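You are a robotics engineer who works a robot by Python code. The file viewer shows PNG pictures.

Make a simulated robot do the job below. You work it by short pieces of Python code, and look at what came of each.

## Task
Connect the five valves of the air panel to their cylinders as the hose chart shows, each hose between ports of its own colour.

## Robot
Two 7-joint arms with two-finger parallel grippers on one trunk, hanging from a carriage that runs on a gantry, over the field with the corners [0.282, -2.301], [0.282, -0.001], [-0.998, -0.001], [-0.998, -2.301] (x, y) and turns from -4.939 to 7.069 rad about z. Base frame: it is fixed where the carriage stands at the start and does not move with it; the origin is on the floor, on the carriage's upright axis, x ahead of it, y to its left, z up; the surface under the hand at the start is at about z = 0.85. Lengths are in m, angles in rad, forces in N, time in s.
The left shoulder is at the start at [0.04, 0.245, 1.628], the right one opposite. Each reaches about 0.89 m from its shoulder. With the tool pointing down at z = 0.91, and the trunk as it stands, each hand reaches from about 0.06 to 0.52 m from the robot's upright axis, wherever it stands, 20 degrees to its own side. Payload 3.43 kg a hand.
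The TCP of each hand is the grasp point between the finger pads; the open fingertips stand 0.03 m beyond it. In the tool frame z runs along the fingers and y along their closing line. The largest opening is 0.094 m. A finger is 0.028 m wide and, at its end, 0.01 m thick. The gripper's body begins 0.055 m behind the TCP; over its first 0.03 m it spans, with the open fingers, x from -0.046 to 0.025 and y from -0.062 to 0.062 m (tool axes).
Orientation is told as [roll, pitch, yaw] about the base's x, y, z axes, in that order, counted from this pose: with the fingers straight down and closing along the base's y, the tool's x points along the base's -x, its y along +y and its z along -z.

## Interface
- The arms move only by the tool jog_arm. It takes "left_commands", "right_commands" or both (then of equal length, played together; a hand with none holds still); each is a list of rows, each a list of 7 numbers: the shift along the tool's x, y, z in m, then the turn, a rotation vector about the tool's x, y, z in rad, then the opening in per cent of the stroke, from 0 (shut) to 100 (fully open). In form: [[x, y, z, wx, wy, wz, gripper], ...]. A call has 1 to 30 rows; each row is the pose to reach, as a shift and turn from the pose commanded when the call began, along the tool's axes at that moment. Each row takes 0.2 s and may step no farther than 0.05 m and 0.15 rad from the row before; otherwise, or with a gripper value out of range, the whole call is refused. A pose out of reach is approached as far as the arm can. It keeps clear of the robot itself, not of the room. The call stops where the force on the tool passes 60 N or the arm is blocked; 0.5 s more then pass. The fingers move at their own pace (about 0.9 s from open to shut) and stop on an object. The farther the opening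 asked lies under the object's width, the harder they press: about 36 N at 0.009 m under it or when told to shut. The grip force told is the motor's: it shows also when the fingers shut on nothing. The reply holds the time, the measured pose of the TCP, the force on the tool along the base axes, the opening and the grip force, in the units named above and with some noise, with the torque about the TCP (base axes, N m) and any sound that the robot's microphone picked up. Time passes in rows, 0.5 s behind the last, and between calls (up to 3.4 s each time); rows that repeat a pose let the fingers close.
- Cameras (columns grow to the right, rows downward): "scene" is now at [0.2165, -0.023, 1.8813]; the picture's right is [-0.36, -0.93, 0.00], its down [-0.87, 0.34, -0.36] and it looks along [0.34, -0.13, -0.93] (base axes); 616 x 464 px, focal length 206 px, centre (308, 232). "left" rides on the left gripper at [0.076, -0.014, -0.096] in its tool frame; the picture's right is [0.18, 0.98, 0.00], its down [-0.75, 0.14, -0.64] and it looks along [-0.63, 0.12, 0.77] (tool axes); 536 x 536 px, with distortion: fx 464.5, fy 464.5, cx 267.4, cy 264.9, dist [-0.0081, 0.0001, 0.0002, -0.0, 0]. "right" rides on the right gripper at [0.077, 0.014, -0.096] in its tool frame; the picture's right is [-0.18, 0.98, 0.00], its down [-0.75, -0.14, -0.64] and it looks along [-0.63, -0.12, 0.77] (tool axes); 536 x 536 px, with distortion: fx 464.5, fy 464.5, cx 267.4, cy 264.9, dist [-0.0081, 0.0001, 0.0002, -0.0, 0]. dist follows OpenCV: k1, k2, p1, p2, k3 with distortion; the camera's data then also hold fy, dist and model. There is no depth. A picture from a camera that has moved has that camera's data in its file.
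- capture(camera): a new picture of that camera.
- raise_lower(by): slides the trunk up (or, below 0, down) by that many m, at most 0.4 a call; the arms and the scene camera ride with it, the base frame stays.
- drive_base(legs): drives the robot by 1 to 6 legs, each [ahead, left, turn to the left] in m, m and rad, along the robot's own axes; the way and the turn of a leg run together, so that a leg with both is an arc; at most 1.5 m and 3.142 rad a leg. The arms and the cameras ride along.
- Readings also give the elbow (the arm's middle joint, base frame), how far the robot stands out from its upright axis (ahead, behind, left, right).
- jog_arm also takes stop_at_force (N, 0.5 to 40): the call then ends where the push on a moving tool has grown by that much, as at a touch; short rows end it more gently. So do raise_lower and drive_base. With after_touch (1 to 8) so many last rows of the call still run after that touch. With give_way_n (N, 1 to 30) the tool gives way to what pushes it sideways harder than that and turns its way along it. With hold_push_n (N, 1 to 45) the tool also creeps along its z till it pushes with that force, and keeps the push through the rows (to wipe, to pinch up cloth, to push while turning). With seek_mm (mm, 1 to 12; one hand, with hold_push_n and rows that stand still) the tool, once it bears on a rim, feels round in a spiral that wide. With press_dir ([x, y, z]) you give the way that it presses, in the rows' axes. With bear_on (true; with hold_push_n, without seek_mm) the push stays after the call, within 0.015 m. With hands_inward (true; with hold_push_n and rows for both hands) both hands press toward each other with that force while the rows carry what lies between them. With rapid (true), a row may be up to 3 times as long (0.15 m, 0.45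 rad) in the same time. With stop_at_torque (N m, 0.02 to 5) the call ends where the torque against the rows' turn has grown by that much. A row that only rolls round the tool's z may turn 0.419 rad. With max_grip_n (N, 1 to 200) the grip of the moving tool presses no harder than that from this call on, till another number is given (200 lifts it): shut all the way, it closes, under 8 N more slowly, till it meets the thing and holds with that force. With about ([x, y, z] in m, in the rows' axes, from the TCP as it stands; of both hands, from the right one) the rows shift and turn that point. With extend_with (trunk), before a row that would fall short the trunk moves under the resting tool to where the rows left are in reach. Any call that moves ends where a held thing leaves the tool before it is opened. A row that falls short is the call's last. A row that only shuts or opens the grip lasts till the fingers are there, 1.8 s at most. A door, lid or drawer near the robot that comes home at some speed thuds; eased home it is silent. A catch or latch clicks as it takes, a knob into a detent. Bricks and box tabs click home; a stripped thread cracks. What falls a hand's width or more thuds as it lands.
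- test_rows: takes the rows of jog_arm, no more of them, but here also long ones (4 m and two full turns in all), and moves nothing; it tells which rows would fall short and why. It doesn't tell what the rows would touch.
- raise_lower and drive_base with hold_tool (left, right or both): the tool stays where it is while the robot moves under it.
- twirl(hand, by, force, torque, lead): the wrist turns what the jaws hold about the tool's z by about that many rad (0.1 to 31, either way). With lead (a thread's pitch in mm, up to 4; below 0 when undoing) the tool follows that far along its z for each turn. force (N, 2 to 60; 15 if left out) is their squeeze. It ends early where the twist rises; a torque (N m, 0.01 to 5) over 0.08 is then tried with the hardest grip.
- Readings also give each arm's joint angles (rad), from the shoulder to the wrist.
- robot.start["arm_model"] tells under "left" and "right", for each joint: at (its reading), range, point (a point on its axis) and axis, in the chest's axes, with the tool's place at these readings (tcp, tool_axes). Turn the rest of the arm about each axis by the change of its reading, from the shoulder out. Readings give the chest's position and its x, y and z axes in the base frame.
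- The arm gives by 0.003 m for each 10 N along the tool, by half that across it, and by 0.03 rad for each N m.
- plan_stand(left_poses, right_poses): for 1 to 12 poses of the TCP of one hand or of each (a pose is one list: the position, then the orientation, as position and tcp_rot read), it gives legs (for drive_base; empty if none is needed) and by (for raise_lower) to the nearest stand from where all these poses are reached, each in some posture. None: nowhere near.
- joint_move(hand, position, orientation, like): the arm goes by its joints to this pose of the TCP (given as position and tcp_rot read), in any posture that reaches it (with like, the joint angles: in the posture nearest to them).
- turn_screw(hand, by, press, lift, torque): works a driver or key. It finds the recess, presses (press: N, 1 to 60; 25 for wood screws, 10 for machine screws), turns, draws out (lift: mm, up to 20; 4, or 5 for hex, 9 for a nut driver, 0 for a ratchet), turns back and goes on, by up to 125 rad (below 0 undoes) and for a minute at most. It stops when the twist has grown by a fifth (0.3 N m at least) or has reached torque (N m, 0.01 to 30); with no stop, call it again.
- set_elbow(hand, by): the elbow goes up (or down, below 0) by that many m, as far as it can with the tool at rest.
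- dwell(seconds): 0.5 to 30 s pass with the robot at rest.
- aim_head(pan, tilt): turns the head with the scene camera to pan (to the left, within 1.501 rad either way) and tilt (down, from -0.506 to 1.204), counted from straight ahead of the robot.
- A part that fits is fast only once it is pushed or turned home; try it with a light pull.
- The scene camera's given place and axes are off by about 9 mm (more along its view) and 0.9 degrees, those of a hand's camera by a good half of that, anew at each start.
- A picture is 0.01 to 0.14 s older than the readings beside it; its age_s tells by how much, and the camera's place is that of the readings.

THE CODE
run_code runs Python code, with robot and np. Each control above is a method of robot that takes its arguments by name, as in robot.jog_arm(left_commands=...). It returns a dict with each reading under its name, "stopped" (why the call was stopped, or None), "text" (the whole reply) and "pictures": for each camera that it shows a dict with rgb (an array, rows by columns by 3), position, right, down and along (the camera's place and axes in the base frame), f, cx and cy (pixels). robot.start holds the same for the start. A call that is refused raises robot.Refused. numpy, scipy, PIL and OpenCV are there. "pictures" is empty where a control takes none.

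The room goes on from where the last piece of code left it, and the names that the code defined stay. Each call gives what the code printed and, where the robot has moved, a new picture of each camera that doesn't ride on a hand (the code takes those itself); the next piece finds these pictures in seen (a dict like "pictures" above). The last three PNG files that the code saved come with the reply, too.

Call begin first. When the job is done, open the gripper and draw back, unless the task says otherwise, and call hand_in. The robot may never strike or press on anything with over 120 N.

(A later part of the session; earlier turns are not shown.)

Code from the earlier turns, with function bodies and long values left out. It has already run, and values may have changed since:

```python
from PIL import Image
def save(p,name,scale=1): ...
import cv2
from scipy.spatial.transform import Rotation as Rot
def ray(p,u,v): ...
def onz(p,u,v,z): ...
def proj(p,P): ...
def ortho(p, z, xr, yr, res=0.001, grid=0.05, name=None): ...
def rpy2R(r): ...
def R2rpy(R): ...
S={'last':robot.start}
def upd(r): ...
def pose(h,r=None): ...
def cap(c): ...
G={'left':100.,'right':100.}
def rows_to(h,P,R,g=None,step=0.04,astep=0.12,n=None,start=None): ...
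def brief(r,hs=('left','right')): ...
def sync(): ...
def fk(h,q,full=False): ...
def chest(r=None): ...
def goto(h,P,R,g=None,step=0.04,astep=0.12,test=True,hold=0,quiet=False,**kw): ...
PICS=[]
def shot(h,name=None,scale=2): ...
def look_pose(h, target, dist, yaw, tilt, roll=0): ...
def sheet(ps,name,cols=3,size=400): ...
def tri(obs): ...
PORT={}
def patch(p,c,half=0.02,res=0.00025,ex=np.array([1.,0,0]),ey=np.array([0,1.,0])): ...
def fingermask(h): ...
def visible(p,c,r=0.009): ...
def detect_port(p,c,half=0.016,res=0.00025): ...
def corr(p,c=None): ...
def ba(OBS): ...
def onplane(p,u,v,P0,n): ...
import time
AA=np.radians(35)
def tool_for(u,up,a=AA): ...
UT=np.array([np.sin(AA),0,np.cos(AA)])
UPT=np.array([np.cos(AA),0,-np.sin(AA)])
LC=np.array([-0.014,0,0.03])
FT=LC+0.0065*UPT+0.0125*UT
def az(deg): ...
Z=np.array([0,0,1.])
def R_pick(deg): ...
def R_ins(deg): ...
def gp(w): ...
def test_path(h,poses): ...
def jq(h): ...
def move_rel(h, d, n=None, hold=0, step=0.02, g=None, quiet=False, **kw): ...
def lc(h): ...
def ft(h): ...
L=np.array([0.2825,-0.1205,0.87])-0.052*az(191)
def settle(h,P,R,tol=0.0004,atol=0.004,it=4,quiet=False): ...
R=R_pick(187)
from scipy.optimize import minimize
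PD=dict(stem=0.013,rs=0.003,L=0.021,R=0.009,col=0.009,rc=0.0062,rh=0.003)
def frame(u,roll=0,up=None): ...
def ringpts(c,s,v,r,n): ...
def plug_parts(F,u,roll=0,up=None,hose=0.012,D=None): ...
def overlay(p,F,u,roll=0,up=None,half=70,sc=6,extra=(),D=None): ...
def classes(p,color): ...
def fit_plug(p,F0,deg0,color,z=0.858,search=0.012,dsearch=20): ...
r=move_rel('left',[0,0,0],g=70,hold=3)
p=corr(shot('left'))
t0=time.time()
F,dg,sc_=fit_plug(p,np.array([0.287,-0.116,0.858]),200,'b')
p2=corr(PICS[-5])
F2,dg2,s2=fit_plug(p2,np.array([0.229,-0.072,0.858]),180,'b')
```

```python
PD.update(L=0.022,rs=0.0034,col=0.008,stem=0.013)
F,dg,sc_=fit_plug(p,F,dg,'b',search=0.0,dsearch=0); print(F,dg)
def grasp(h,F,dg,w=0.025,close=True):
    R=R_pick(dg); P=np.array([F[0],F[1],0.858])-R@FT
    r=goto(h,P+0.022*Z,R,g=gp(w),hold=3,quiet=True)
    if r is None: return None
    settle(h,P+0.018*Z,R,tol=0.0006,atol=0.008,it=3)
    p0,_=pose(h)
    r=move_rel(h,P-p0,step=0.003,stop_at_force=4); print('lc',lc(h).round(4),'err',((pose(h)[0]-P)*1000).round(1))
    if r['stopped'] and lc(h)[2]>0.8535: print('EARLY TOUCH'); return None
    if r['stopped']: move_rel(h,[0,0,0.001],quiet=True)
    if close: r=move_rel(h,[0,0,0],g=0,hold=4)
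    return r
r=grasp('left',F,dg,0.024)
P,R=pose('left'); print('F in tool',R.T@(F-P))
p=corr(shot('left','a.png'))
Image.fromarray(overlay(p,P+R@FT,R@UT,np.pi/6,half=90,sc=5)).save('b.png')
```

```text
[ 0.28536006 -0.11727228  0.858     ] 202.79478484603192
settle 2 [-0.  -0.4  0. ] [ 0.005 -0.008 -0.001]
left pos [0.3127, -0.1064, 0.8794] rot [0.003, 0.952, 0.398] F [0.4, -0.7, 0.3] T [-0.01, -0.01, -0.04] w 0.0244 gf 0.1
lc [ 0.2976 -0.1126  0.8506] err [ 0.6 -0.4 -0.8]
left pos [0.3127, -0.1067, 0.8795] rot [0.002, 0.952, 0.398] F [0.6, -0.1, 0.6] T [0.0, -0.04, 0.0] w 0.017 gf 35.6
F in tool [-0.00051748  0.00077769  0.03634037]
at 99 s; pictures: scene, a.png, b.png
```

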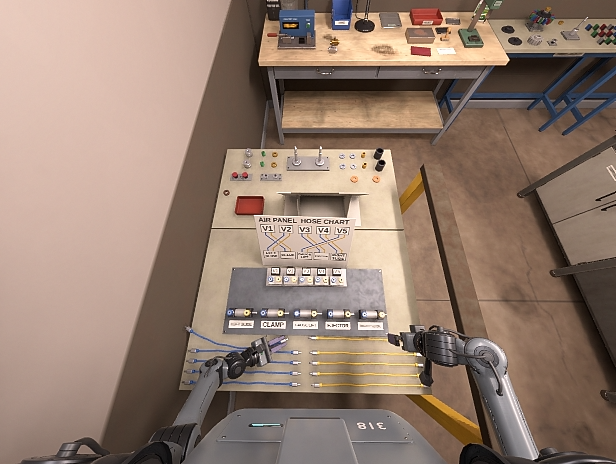

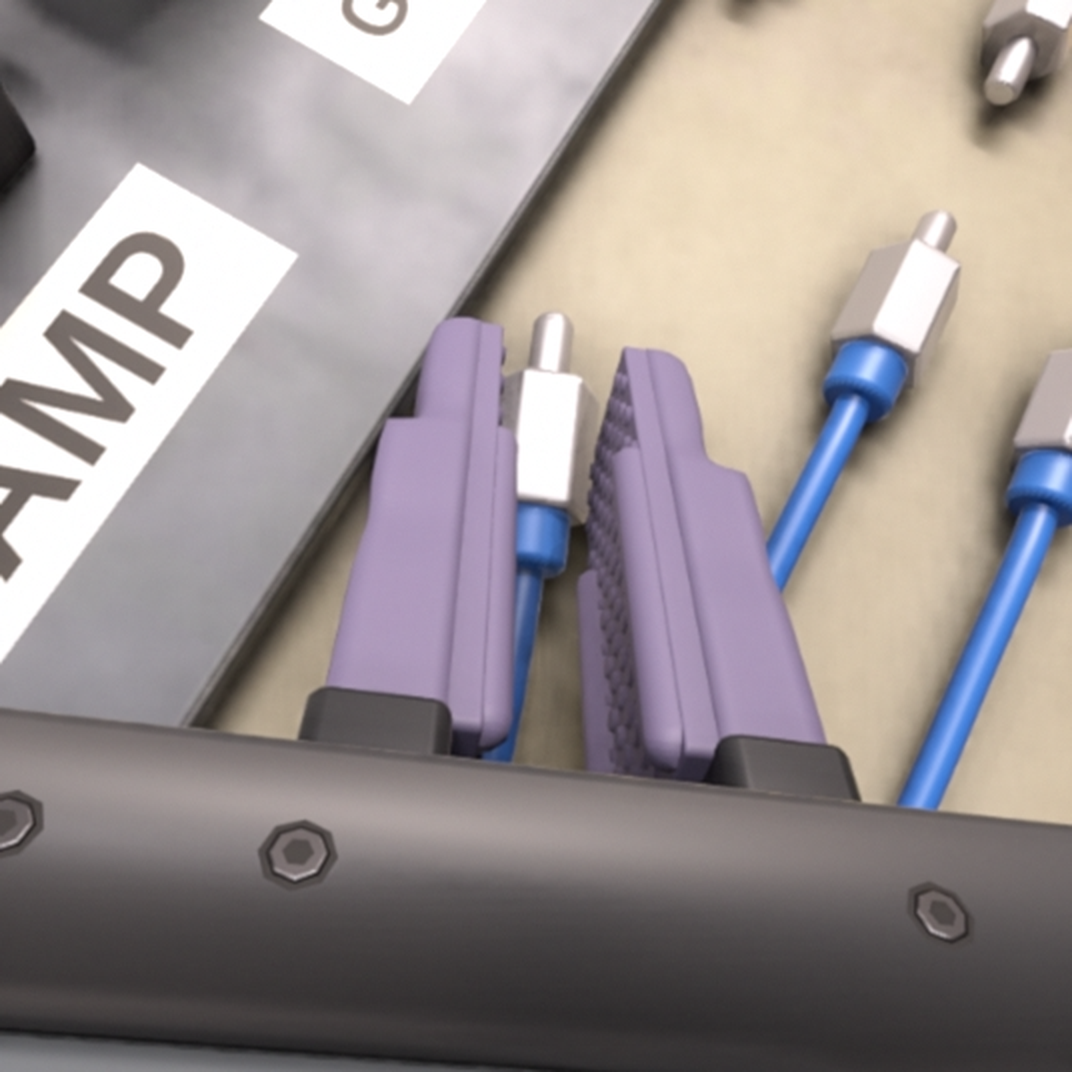

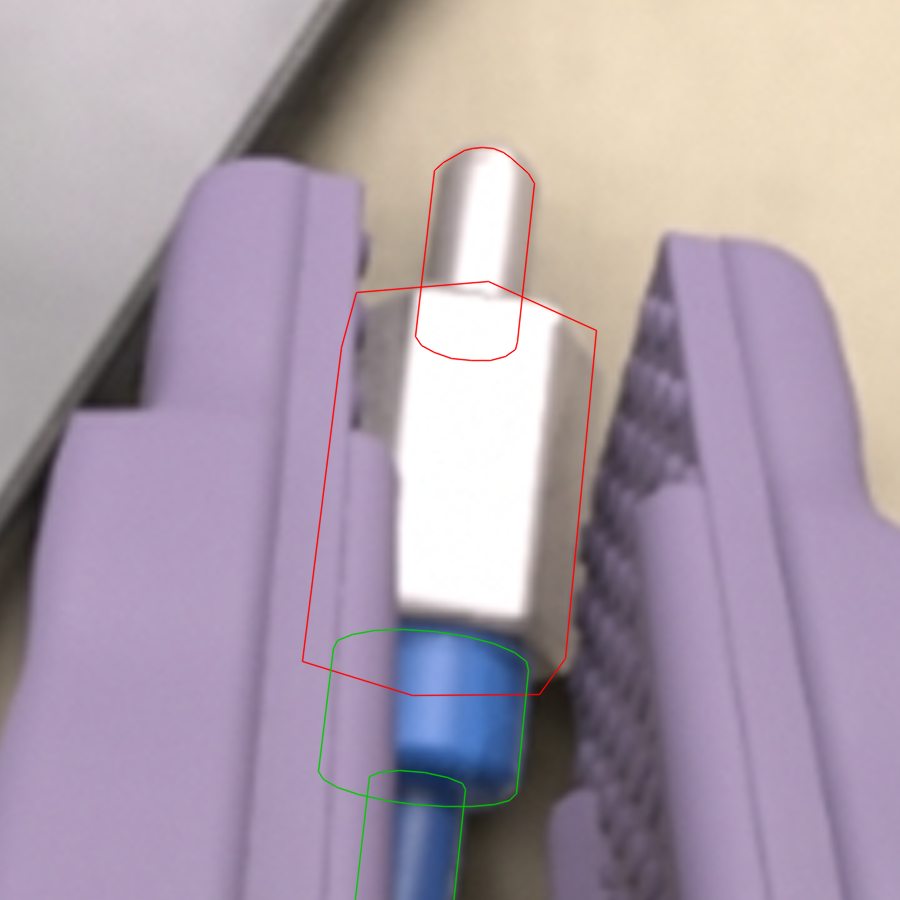

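```python
def R_ab(deg,beta):
    b=np.radians(beta); return tool_for(np.cos(b)*az(deg)-np.sin(b)*Z, np.sin(b)*az(deg)+np.cos(b)*Z)
def cur_ab(h,near=None):
    P,R=pose(h); u=R@UT; up=R@UPT; y=R[:,1]
    deg=np.degrees(np.arctan2(y[0],-y[1]))
    if near is not None: deg=near+(deg-near+180)%360-180
    return P+R@FT,deg,np.degrees(np.arctan2(-u[2],up[2]))
def path_poses(h,wps,step=0.025,dstep=5.5):
    F0,d0,b0=cur_ab(h,wps[0][1]); out=[]
    for F1,d1,b1 in wps:
        F1=np.array(F1,float); n=max(1,int(np.ceil(np.linalg.norm(F1-F0)/step)),int(np.ceil(np.hypot(d1-d0,b1-b0)/dstep)))
        for k in range(1,n+1):
            t=k/n; R=R_ab(d0+(d1-d0)*t,b0+(b1-b0)*t); out.append((F0+(F1-F0)*t-R@FT,R))
        F0,d0,b0=F1,d1,b1
    return out
def run_poses(h,poses,test=True,hold=1,**kw):
    if test:
        idx=np.unique(np.linspace(0,len(poses)-1,min(30,len(poses))).round().astype(int))
        t=test_path(h,[poses[i] for i in idx])
        if 'short' in t: print('TEST:',t,len(idx)); return None
    ref=pose(h)
    for i in range(0,len(poses),28):
        ch=poses[i:i+28]; p0,Rs=ref
        rows=[list(Rs.T@(P-p0))+list(Rot.from_matrix(Rs.T@R).as_rotvec())+[G[h]] for P,R in ch]
        if i+28>=len(poses): rows+=[rows[-1]]*hold
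        r=upd(robot.jog_arm(**{h+'_commands':rows},**kw)); ref=ch[-1]
        if r['stopped'] or 'out of reach' in r['text']: print(r['text']); return None
    brief(r,(h,)); 
    for l in r['text'].split('\n'):
        if 'sound' in l.lower() or 'heard' in l.lower(): print(l)
    return r
def fly(h,wps,g=None,step=0.025,dstep=5.5,**kw):
    if g is not None: G[h]=g
    return run_poses(h,path_poses(h,wps,step,dstep),**kw)
def scene_crop(name='s.png',box=(170,200,450,410),sc=4):
    p=cap('scene'); S['scene']=p
    Image.fromarray(p['rgb']).crop(box).resize(((box[2]-box[0])*sc,(box[3]-box[1])*sc),Image.LANCZOS).save(name)
print(cur_ab('left',200))
T=PORT['C2b']
r=fly('left',[((0.285,-0.117,0.90),203,0),((0.29,-0.13,0.99),185,25),((0.35,-0.2,0.99),135,75),(T+0.035*Z,100,90)],step=0.02,dstep=4); jq('left')
p=corr(shot('left','a.png')); scene_crop()
```

```text
(array([ 0.28606041, -0.11782108,  0.85709497]), np.float64(202.71037652806694), np.float64(0.45436375905213466))
left pos [0.3764, -0.2033, 0.9883] rot [-0.008, -0.606, -1.39] F [-0.6, 0.2, 0.4] T [0.0, 0.03, -0.02] w 0.017 gf 36.0
left q [0.682, 0.515, -2.55, 1.695, 1.016, -1.213, 1.628] elbow [0.5713, -0.205, 1.3757]
at 108 s; pictures: scene, a.png, s.png
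```

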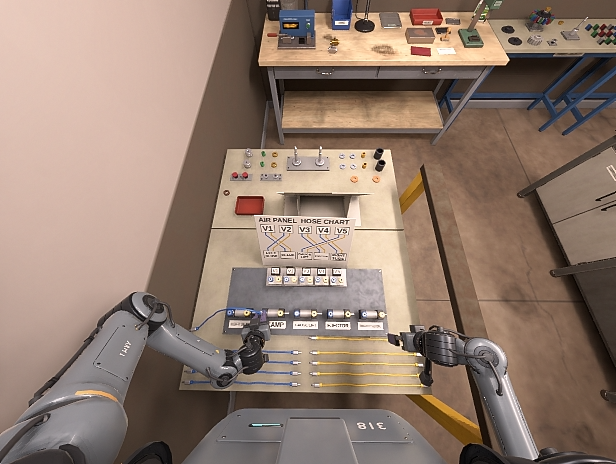

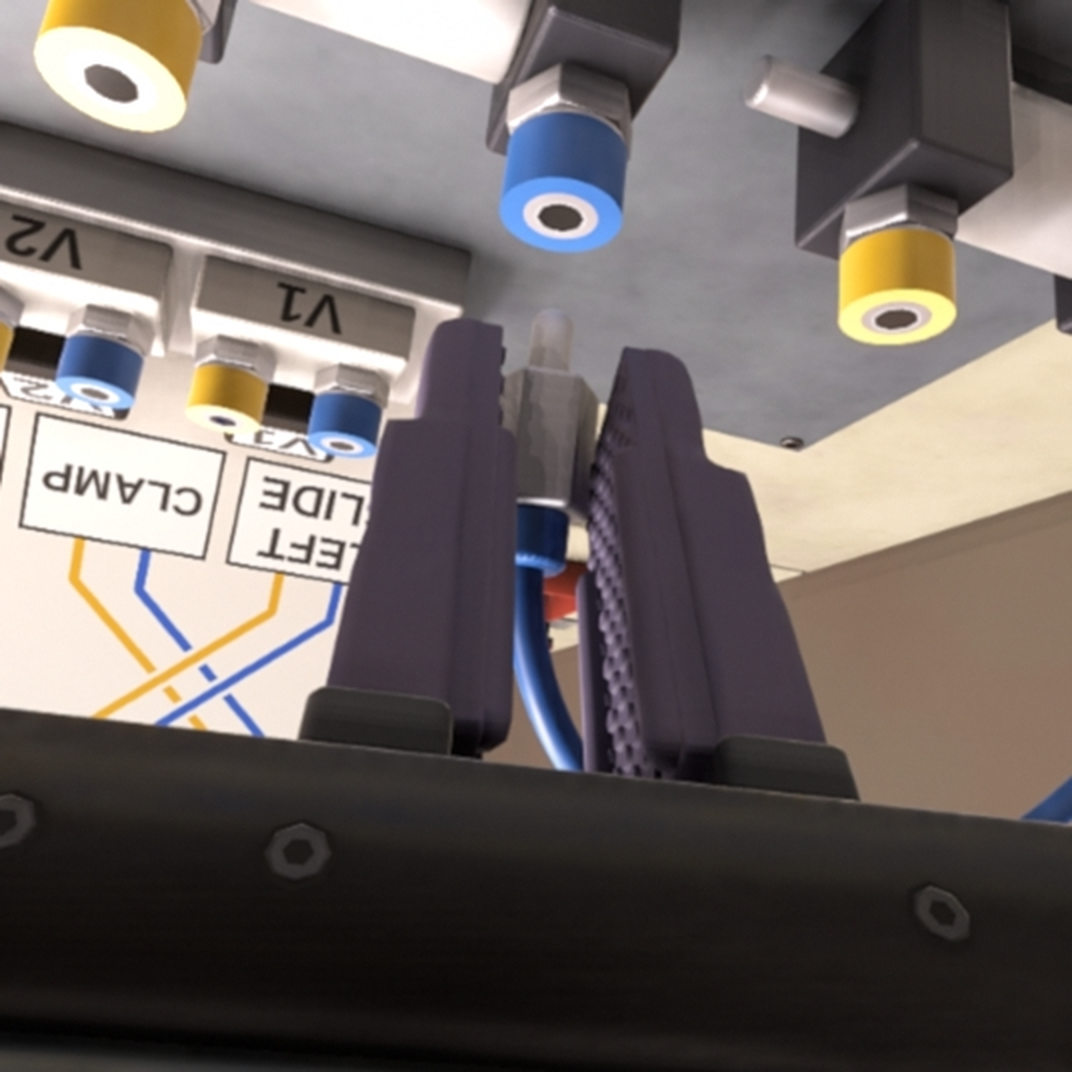

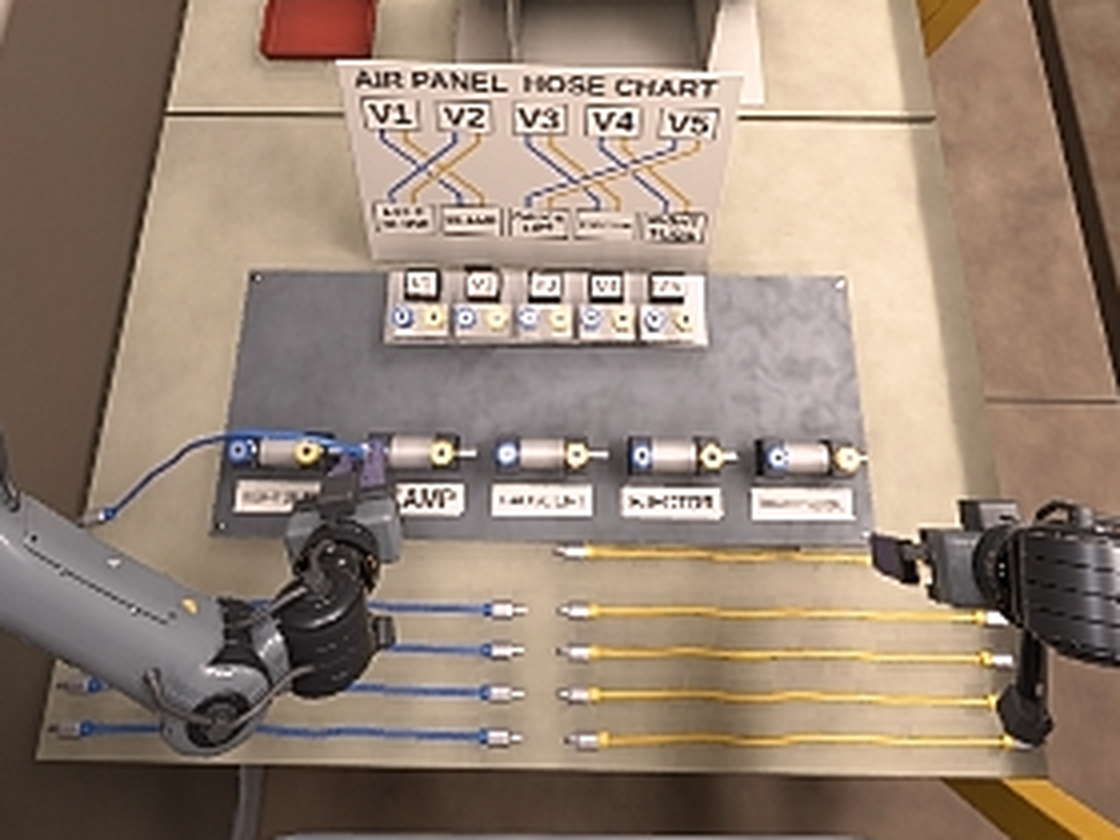

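```python
def port_rings(T): 
    ex,ey=np.array([1.,0,0]),np.array([0,1.,0])
    return [ringpts(T,ex,ey,0.0038,24),ringpts(T,ex,ey,0.011,36)]
def hover(h,T,deg,Ft=None,dz=0.0175,name='a.png'):
    Ft=FT if Ft is None else Ft
    R=R_ins(deg); P=T+dz*Z-R@Ft
    goto(h,P,R,step=0.01,hold=1,quiet=True); settle(h,P,R,tol=0.0005,atol=0.006)
    p=corr(shot(h)); P,R=pose(h)
    Image.fromarray(overlay(p,P+R@Ft,R@UT,0,R@UPT,half=100,sc=5,extra=port_rings(T))).save(name)
    return p
FH=np.array([-0.0008,0,0.0364])
p=hover('left',T,100,FH); jq('left'); print(S['last']['stands out'])
```

```text
settle 3 [-0.5  0.4  0. ] [ 0.007 -0.001  0.001]
left q [0.529, 0.583, -2.334, 1.628, 1.0, -1.112, 1.48] elbow [0.5841, -0.166, 1.3605]
[0.264, 0.212, 0.498, 0.457]
at 111 s; pictures: scene, a.png
```

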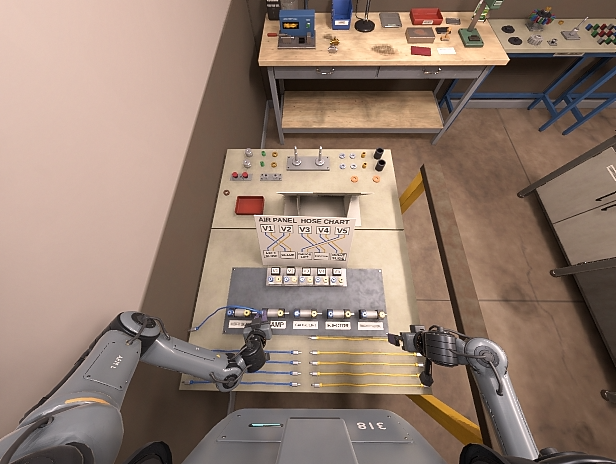

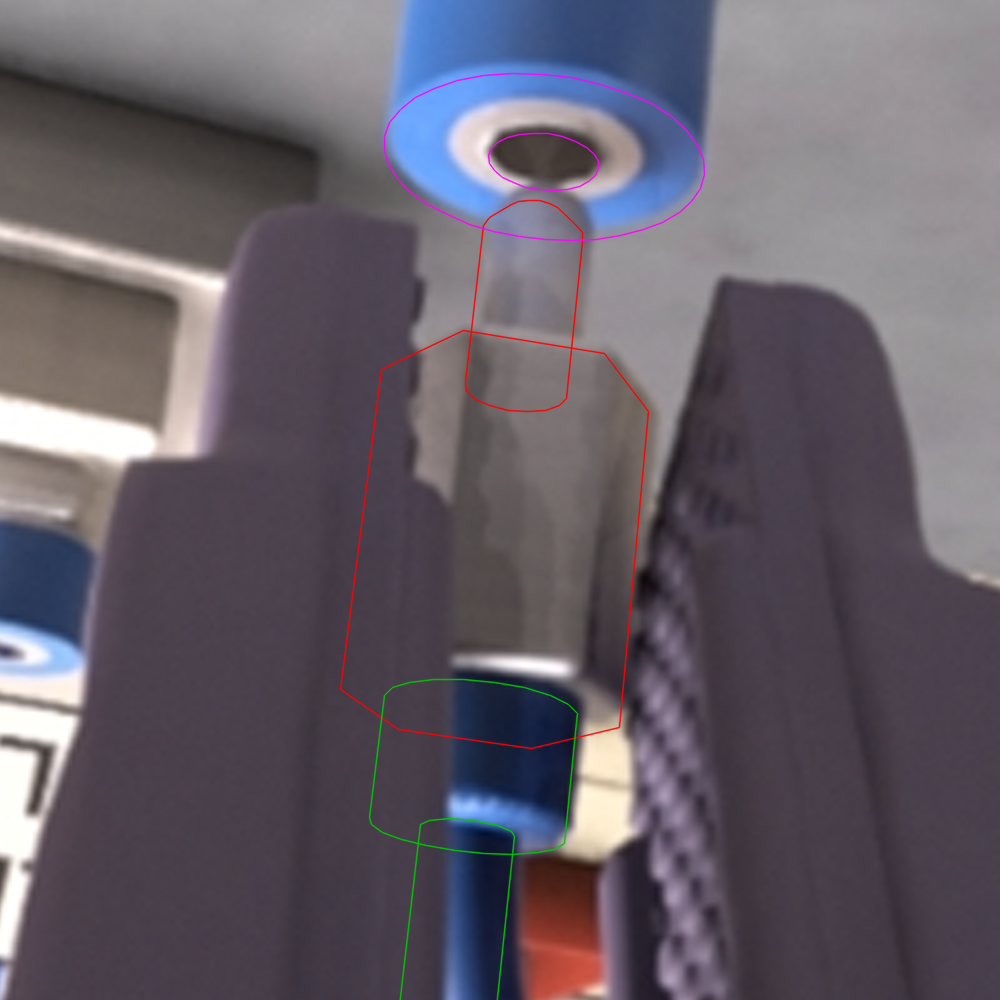

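```python
def fpos(h,Ft): P,R=pose(h); return P+R@Ft
def extra(r):
    for l in r['text'].split('\n'):
        if not any(l.startswith(k) for k in ('time_s','left_','right_','trunk travel','robot x','stands out','chest ','head pan','left joints','right joints','stops so far','stopped in')): print('  >',l)
r=move_rel('left',[0,0,-0.019],step=0.001,stop_at_force=10); extra(r); print('F-port mm',((fpos('left',FH)-T)*1000).round(1))
p=corr(shot('left')); P,R=pose('left')
Image.fromarray(overlay(p,P+R@FH,R@UT,0,R@UPT,half=100,sc=5,extra=port_rings(T))).save('a.png')
```

```text
left pos [0.3762, -0.2061, 0.9607] rot [0.003, -0.605, -1.398] F [0.2, 0.0, -1.1] T [-0.01, 0.01, -0.04] w 0.017 gf 35.7
STOPPED stopped in row 15 (left hand): the force on the tool changed by as much as was asked; the commanded pose now lies on the row's line, as far along as the tool got
F-port mm [-0.2  0.2  6.4]
at 115 s; pictures: scene, a.png
```

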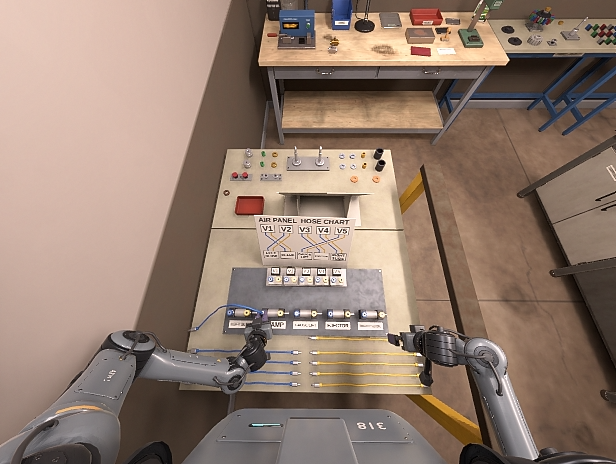

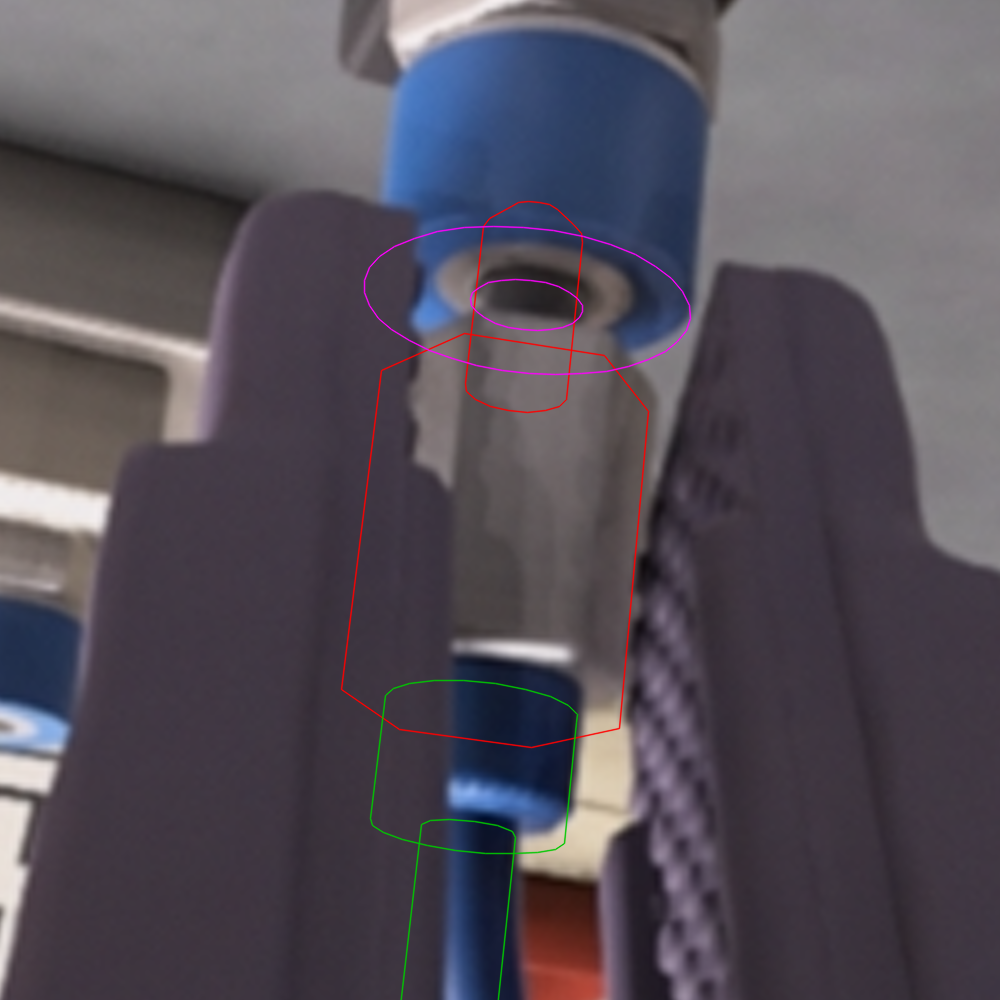

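```python
for i in range(12):
    r=move_rel('left',[0,0,-0.0012],hold=2,quiet=True); extra(r)
    print(((fpos('left',FH)-T)*1000).round(1),r['left_contact_force'],r['left_torque'],r['left_grip_width'],r['stopped'])
    if r['left_contact_force'][2]>24 or r['stopped'] or 'click' in r['text']: break
r=upd(robot.dwell(seconds=0.5)); brief(r,('left',))
p=corr(shot('left')); P,R=pose('left')
Image.fromarray(overlay(p,P+R@FH,R@UT,0,R@UPT,half=100,sc=5,extra=port_rings(T))).save('a.png')
```

```text
[-0.2  0.2  6.4] [-0.8, -0.2, -1.4] [0.0, 0.02, -0.04] 0.017 None
[-0.2  0.1  6.5] [-0.1, 0.6, 2.8] [-0.01, -0.01, 0.03] 0.017 None
[-0.2  0.2  6.4] [1.0, 0.6, 10.9] [-0.16, -0.04, 0.02] 0.017 None
[-0.5 -0.4  6.1] [-0.5, 1.9, 12.0] [-0.19, -0.03, -0.02] 0.017 None
[-0.4 -0.5  5.9] [0.6, 3.2, 13.7] [-0.18, -0.07, -0.01] 0.017 None
[1.  0.8 4.2] [0.7, 2.0, 11.8] [-0.18, -0.06, 0.02] 0.017 None
  > heard: snap
[-0.3  0.7  2.2] [0.3, 1.9, 11.5] [-0.19, -0.04, 0.02] 0.017 None
[-1.4  0.6  1.4] [0.4, 2.8, 13.5] [-0.17, -0.11, 0.01] 0.017 None
[-1.4  0.6  1.3] [1.0, 2.5, 18.0] [-0.31, -0.1, 0.04] 0.017 None
[-1.3  0.5  1.1] [0.8, 2.5, 19.3] [-0.36, -0.1, -0.01] 0.017 None
[-0.6  0.4  1.6] [-0.2, 3.2, 21.2] [-0.38, -0.11, 0.02] 0.017 None
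[-0.6  0.3  1.1] [1.1, 3.0, 23.3] [-0.47, -0.17, -0.01] 0.017 None
left pos [0.3756, -0.2055, 0.9551] rot [-0.002, -0.621, -1.39] F [-0.1, 3.4, 22.9] T [-0.47, -0.1, 0.02] w 0.017 gf 36.3
at 124 s; pictures: scene, a.png
```

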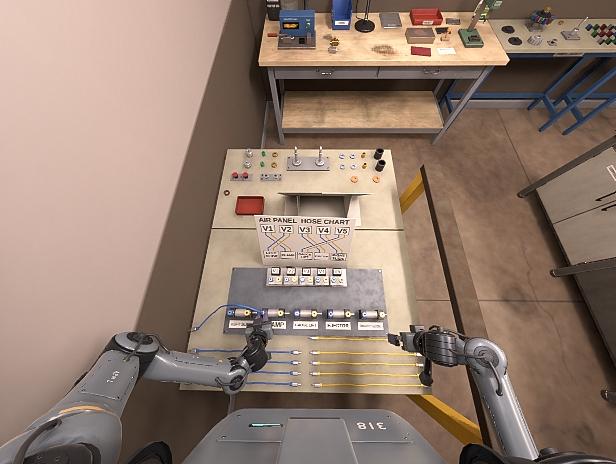

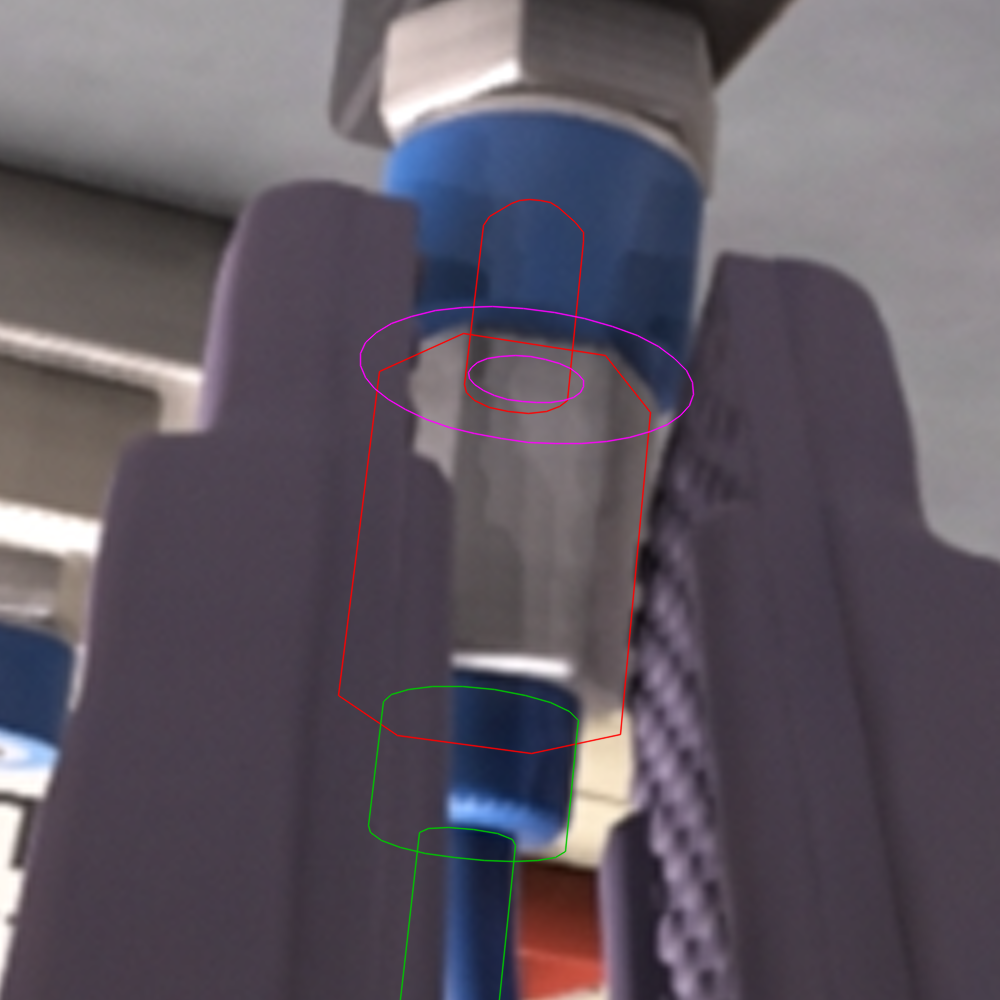

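```python
for i in range(10):
    r=move_rel('left',[0,0,0.0015],hold=2,quiet=True); extra(r)
    print(((fpos('left',FH)-T)*1000).round(1),r['left_contact_force'],r['left_torque'],r['left_grip_width'],r['stopped'])
    if r['left_contact_force'][2]<-5 or r['stopped']: break
p=corr(shot('left')); P,R=pose('left')
Image.fromarray(overlay(p,P+R@FH,R@UT,0,R@UPT,half=100,sc=5,extra=port_rings(T))).save('a.png')
```

```text
[-0.6  0.3  1.1] [0.8, 3.4, 18.5] [-0.4, -0.14, 0.04] 0.017 None
[-0.6  0.3  1.2] [-0.4, 2.8, 12.8] [-0.39, -0.08, 0.04] 0.017 None
[-0.7  0.3  1.2] [0.8, 2.1, 9.9] [-0.25, -0.08, 0.03] 0.017 None
[-0.7  0.3  1.3] [-0.3, 1.1, 2.5] [-0.12, -0.03, 0.04] 0.017 None
[-0.6  0.3  1.3] [-0.4, 0.8, -0.5] [-0.07, -0.03, 0.0] 0.017 None
[-0.7  0.2  0.1] [0.2, 0.0, -8.7] [0.09, 0.02, -0.02] 0.017 None
at 128 s; pictures: scene, a.png
```

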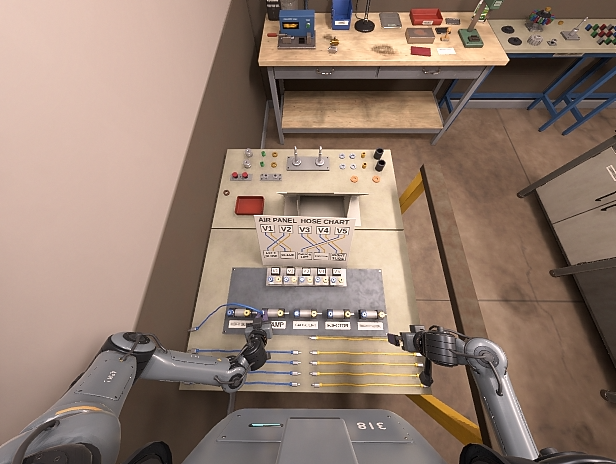

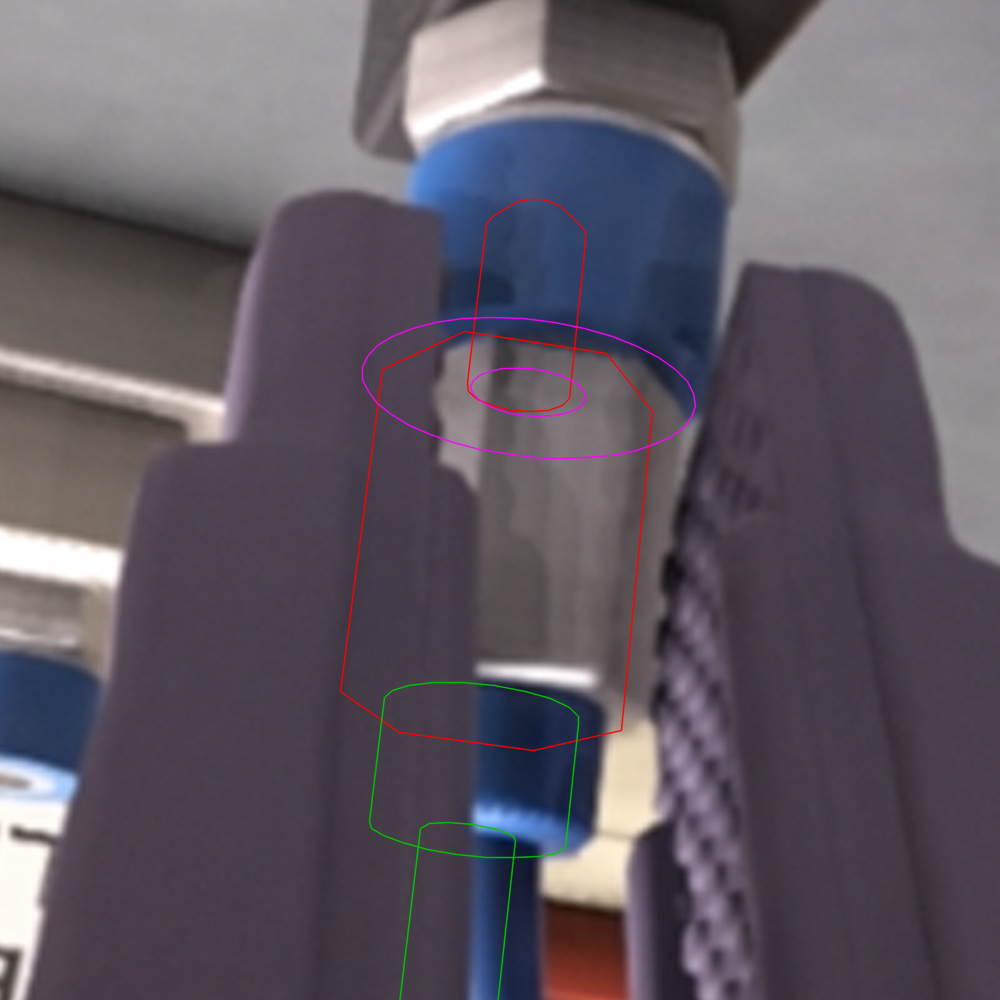

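```python
def release(h,deg,w=0.027,back=0.06,up=0.035):
    r=move_rel(h,[0,0,0],g=gp(w),hold=4,quiet=True); extra(r)
    r=move_rel(h,az(deg)*back+Z*up,step=0.008); extra(r); return r
r=move_rel('left',[0,0,-0.0018],hold=1)
r=release('left',100); jq('left')
p=shot('left','a.png'); scene_crop()
```

```text
left pos [0.3756, -0.206, 0.9543] rot [0.003, -0.606, -1.395] F [0.3, 1.6, -1.3] T [0.06, 0.01, 0.0] w 0.017 gf 35.6
left pos [0.3653, -0.1466, 0.9881] rot [0.002, -0.606, -1.395] F [-0.2, 0.0, 0.8] T [-0.01, 0.04, -0.03] w 0.027 gf 0.0
left q [0.215, 0.613, -2.089, 1.648, 1.311, -0.965, 1.028] elbow [0.5907, -0.0829, 1.3374]
at 132 s; pictures: scene, a.png, s.png
```

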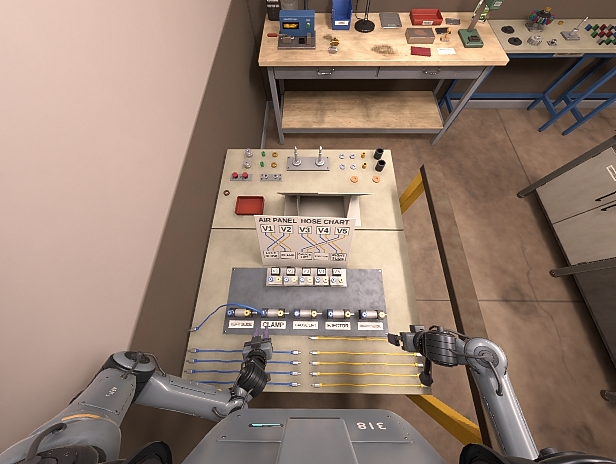

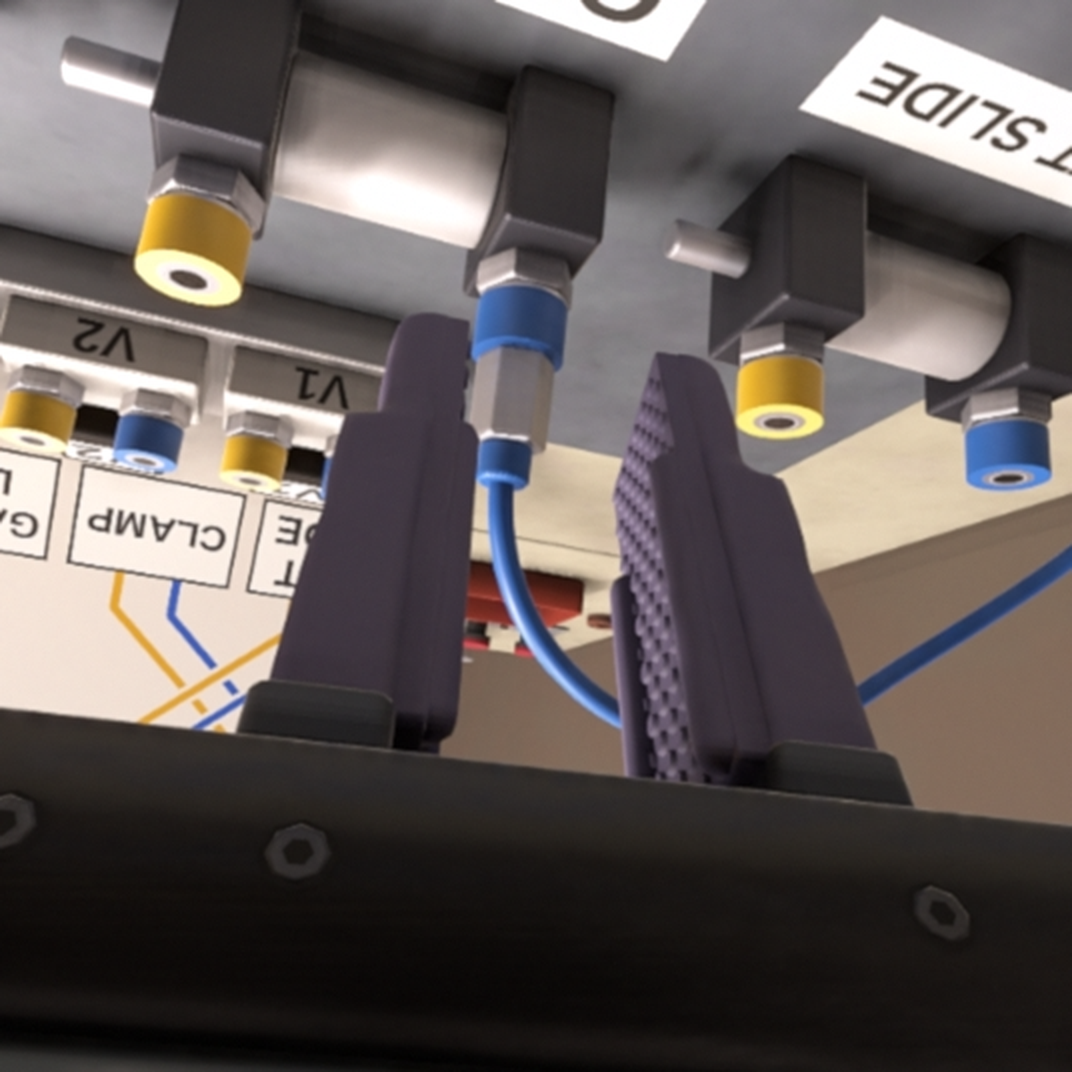

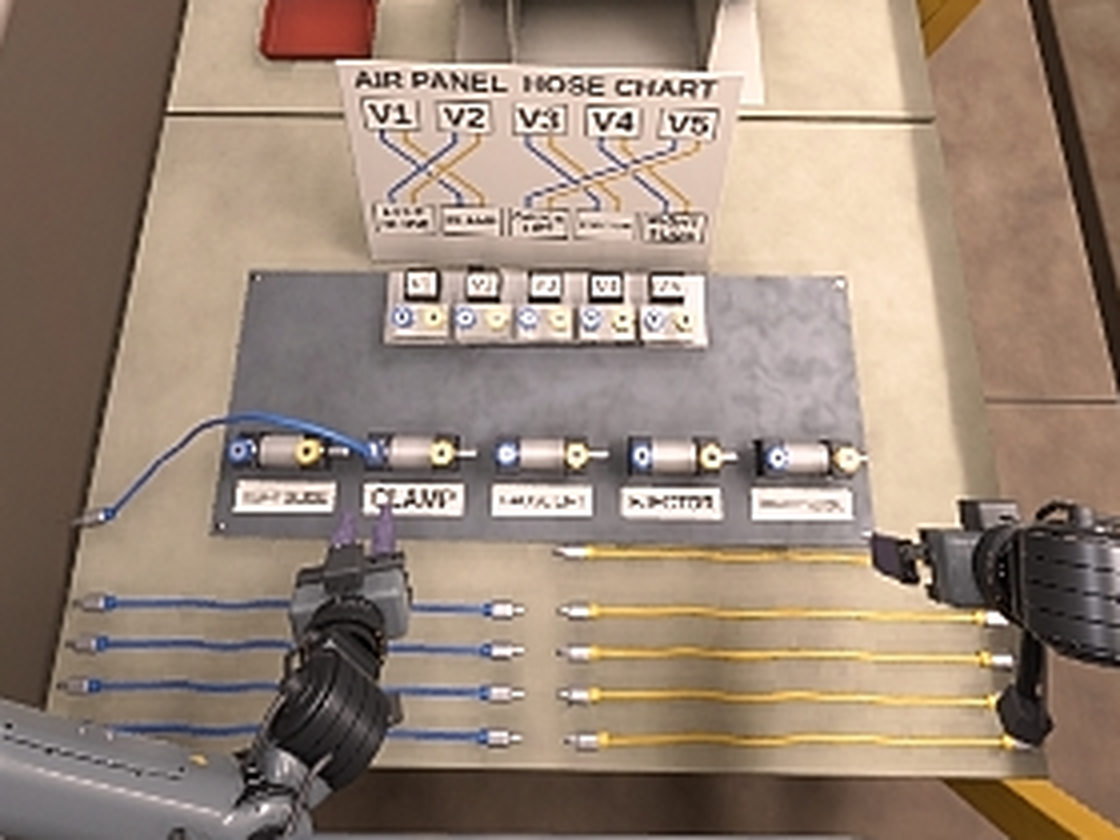

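```python
def set_a(a):
    global AA,UT,UPT,FT
    AA=np.radians(a); UT=np.array([np.sin(AA),0,np.cos(AA)]); UPT=np.array([np.cos(AA),0,-np.sin(AA)])
    FT=LC+0.0068*UPT+(0.0138*np.tan(AA)+0.0025)*UT
def tool_for(u,up):
    a=AA; u=np.array(u,float); u/=np.linalg.norm(u); up=np.array(up,float); up=up-u*(up@u); up/=np.linalg.norm(up)
    z=np.cos(a)*u-np.sin(a)*up; x=np.sin(a)*u+np.cos(a)*up
    return np.stack([x,np.cross(z,x),z],1)
set_a(45); print(FT)
ps=S['scene']
print('B',onz(ps,170+80/4,200+521/4,0.858),onz(ps,170+110/4,200+513/4,0.858))
r=goto('left',[0.40,-0.13,1.09],rpy2R([0,-0.2,-1.5]),g=70); jq('left')
r=upd(robot.drive_base(legs=[[0,-0.09,0]])); print(r['robot x, y, heading'],r['stopped']); jq('left')
r=goto('left',[0.5,-0.13,1.09],rpy2R([0,0.1,-1.9])); jq('left')
p=shot('left','a.png')
r=fly('left',[((0.68,-0.15,0.98),40,15)]); jq('left')
p=shot('left','b.png')
```

```text
[0.00233417 0.         0.03671751]
B [ 0.70113544 -0.13872535  0.858     ] [ 0.66914067 -0.14727621  0.858     ]
left pos [0.378, -0.1349, 1.0709] rot [-0.005, -0.286, -1.473] F [-0.2, 0.5, -0.1] T [0.01, 0.02, 0.0] w 0.0657 gf 0.1
STOPPED stopped in row 4 (left hand): the arm was blocked (forearm on something outside); the commanded pose is now the measured one
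left q [0.267, 0.969, -1.897, 2.157, 0.726, -1.138, 1.171] elbow [0.6786, -0.0827, 1.4199]
[0.0771, -0.0025, -1.557] None
left q [0.267, 0.969, -1.897, 2.157, 0.726, -1.136, 1.171] elbow [0.5901, -0.0817, 1.4164]
left pos [0.4994, -0.1318, 1.0918] rot [-0.002, 0.102, -1.9] F [-0.3, -0.2, 0.2] T [-0.03, 0.0, 0.02] w 0.0657 gf 0.0
left q [0.382, 1.484, -1.504, 2.086, -0.646, -0.541, 1.573] elbow [0.6639, -0.0595, 1.5741]
left pos [0.6644, -0.1623, 1.0093] rot [-0.001, 0.521, -2.443] F [0.4, 0.2, 0.3] T [0.02, 0.0, -0.03] w 0.0657 gf 0.1
left q [0.532, 1.168, -1.581, 1.377, -0.955, -0.52, 0.942] elbow [0.6298, -0.1159, 1.4914]
at 140 s; pictures: scene, a.png, b.png
```

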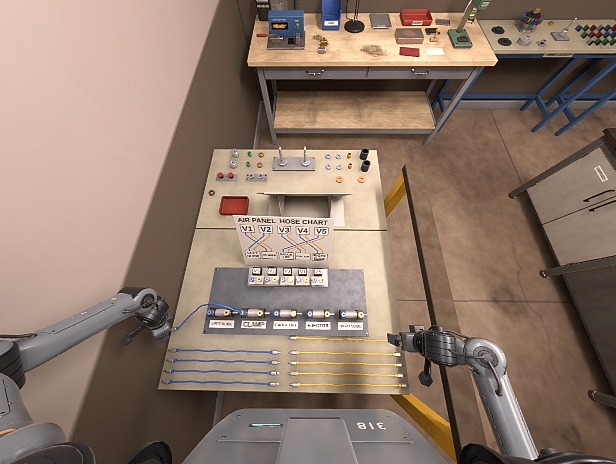

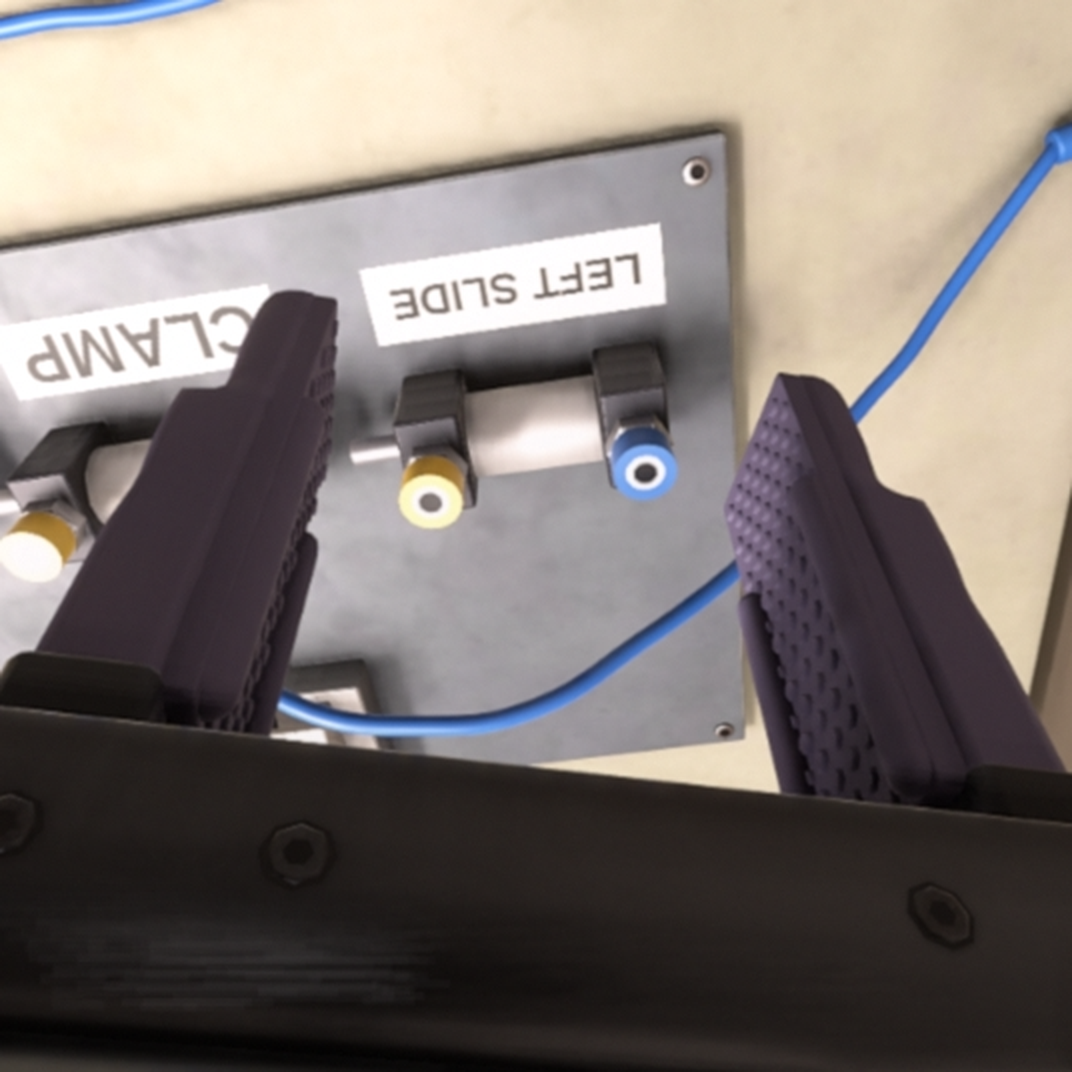

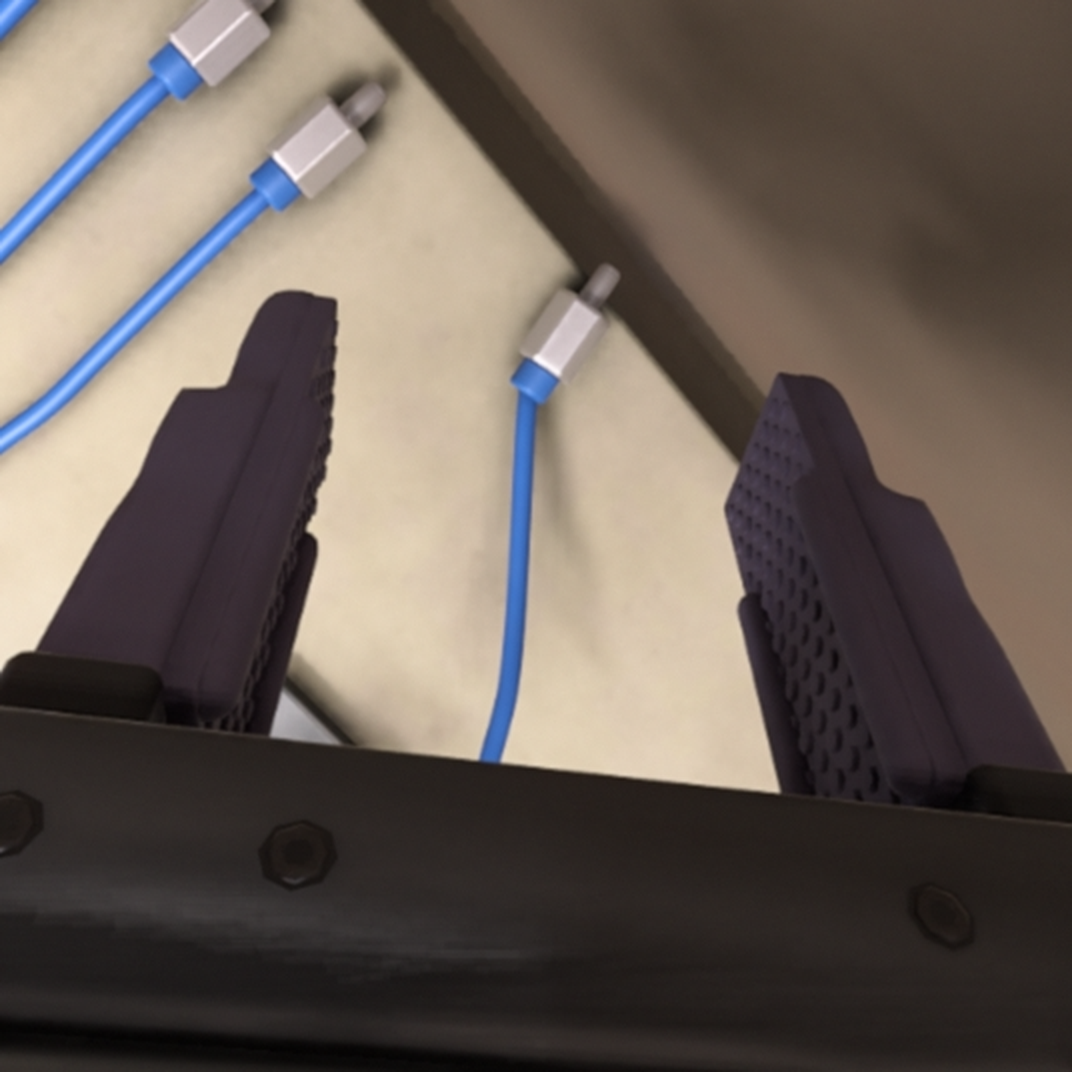

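```python
pA=corr(PICS[-1])
r=upd(robot.drive_base(legs=[[0,-0.055,0]],hold_tool='left')); print(r['robot x, y, heading'],r['stopped'],r['stands out']); jq('left'); brief(r)
r=upd(robot.set_elbow(hand='left',by=-0.12)); print(r['stopped']); jq('left')
r=fly('left',[((0.68,-0.085,0.95),10,15)]); jq('left')
pB=corr(shot('left','a.png'))
```

```text
[0.0232, -0.0032, -1.555] None [0.306, 0.213, 0.684, 0.456]
left q [0.522, 1.19, -1.58, 1.243, -0.881, -0.428, 0.803] elbow [0.5761, -0.1131, 1.4951]
left pos [0.665, -0.1628, 1.0104] rot [0.001, 0.521, -2.441] F [0.3, -0.1, 0.2] T [0.03, 0.01, 0.0] w 0.0657 gf 0.1
right pos [-0.2924, -0.1529, 1.1014] rot [0.0, -0.002, -1.564] F [0.4, -0.5, -0.6] T [0.0, 0.05, 0.01] w 0.0941 gf 0.1
None
left q [-0.386, 0.684, 0.243, 1.26, -0.84, -1.176, -0.244] elbow [0.4892, 0.0328, 1.3781]
left pos [0.6599, -0.0884, 0.9788] rot [-0.003, 0.526, -2.971] F [-0.4, 0.1, -0.2] T [0.0, -0.01, -0.01] w 0.0657 gf 0.0
left q [-0.71, 0.949, -0.187, 1.412, -0.274, -0.801, -0.515] elbow [0.5441, 0.0701, 1.4572]
at 147 s; pictures: scene, a.png
```

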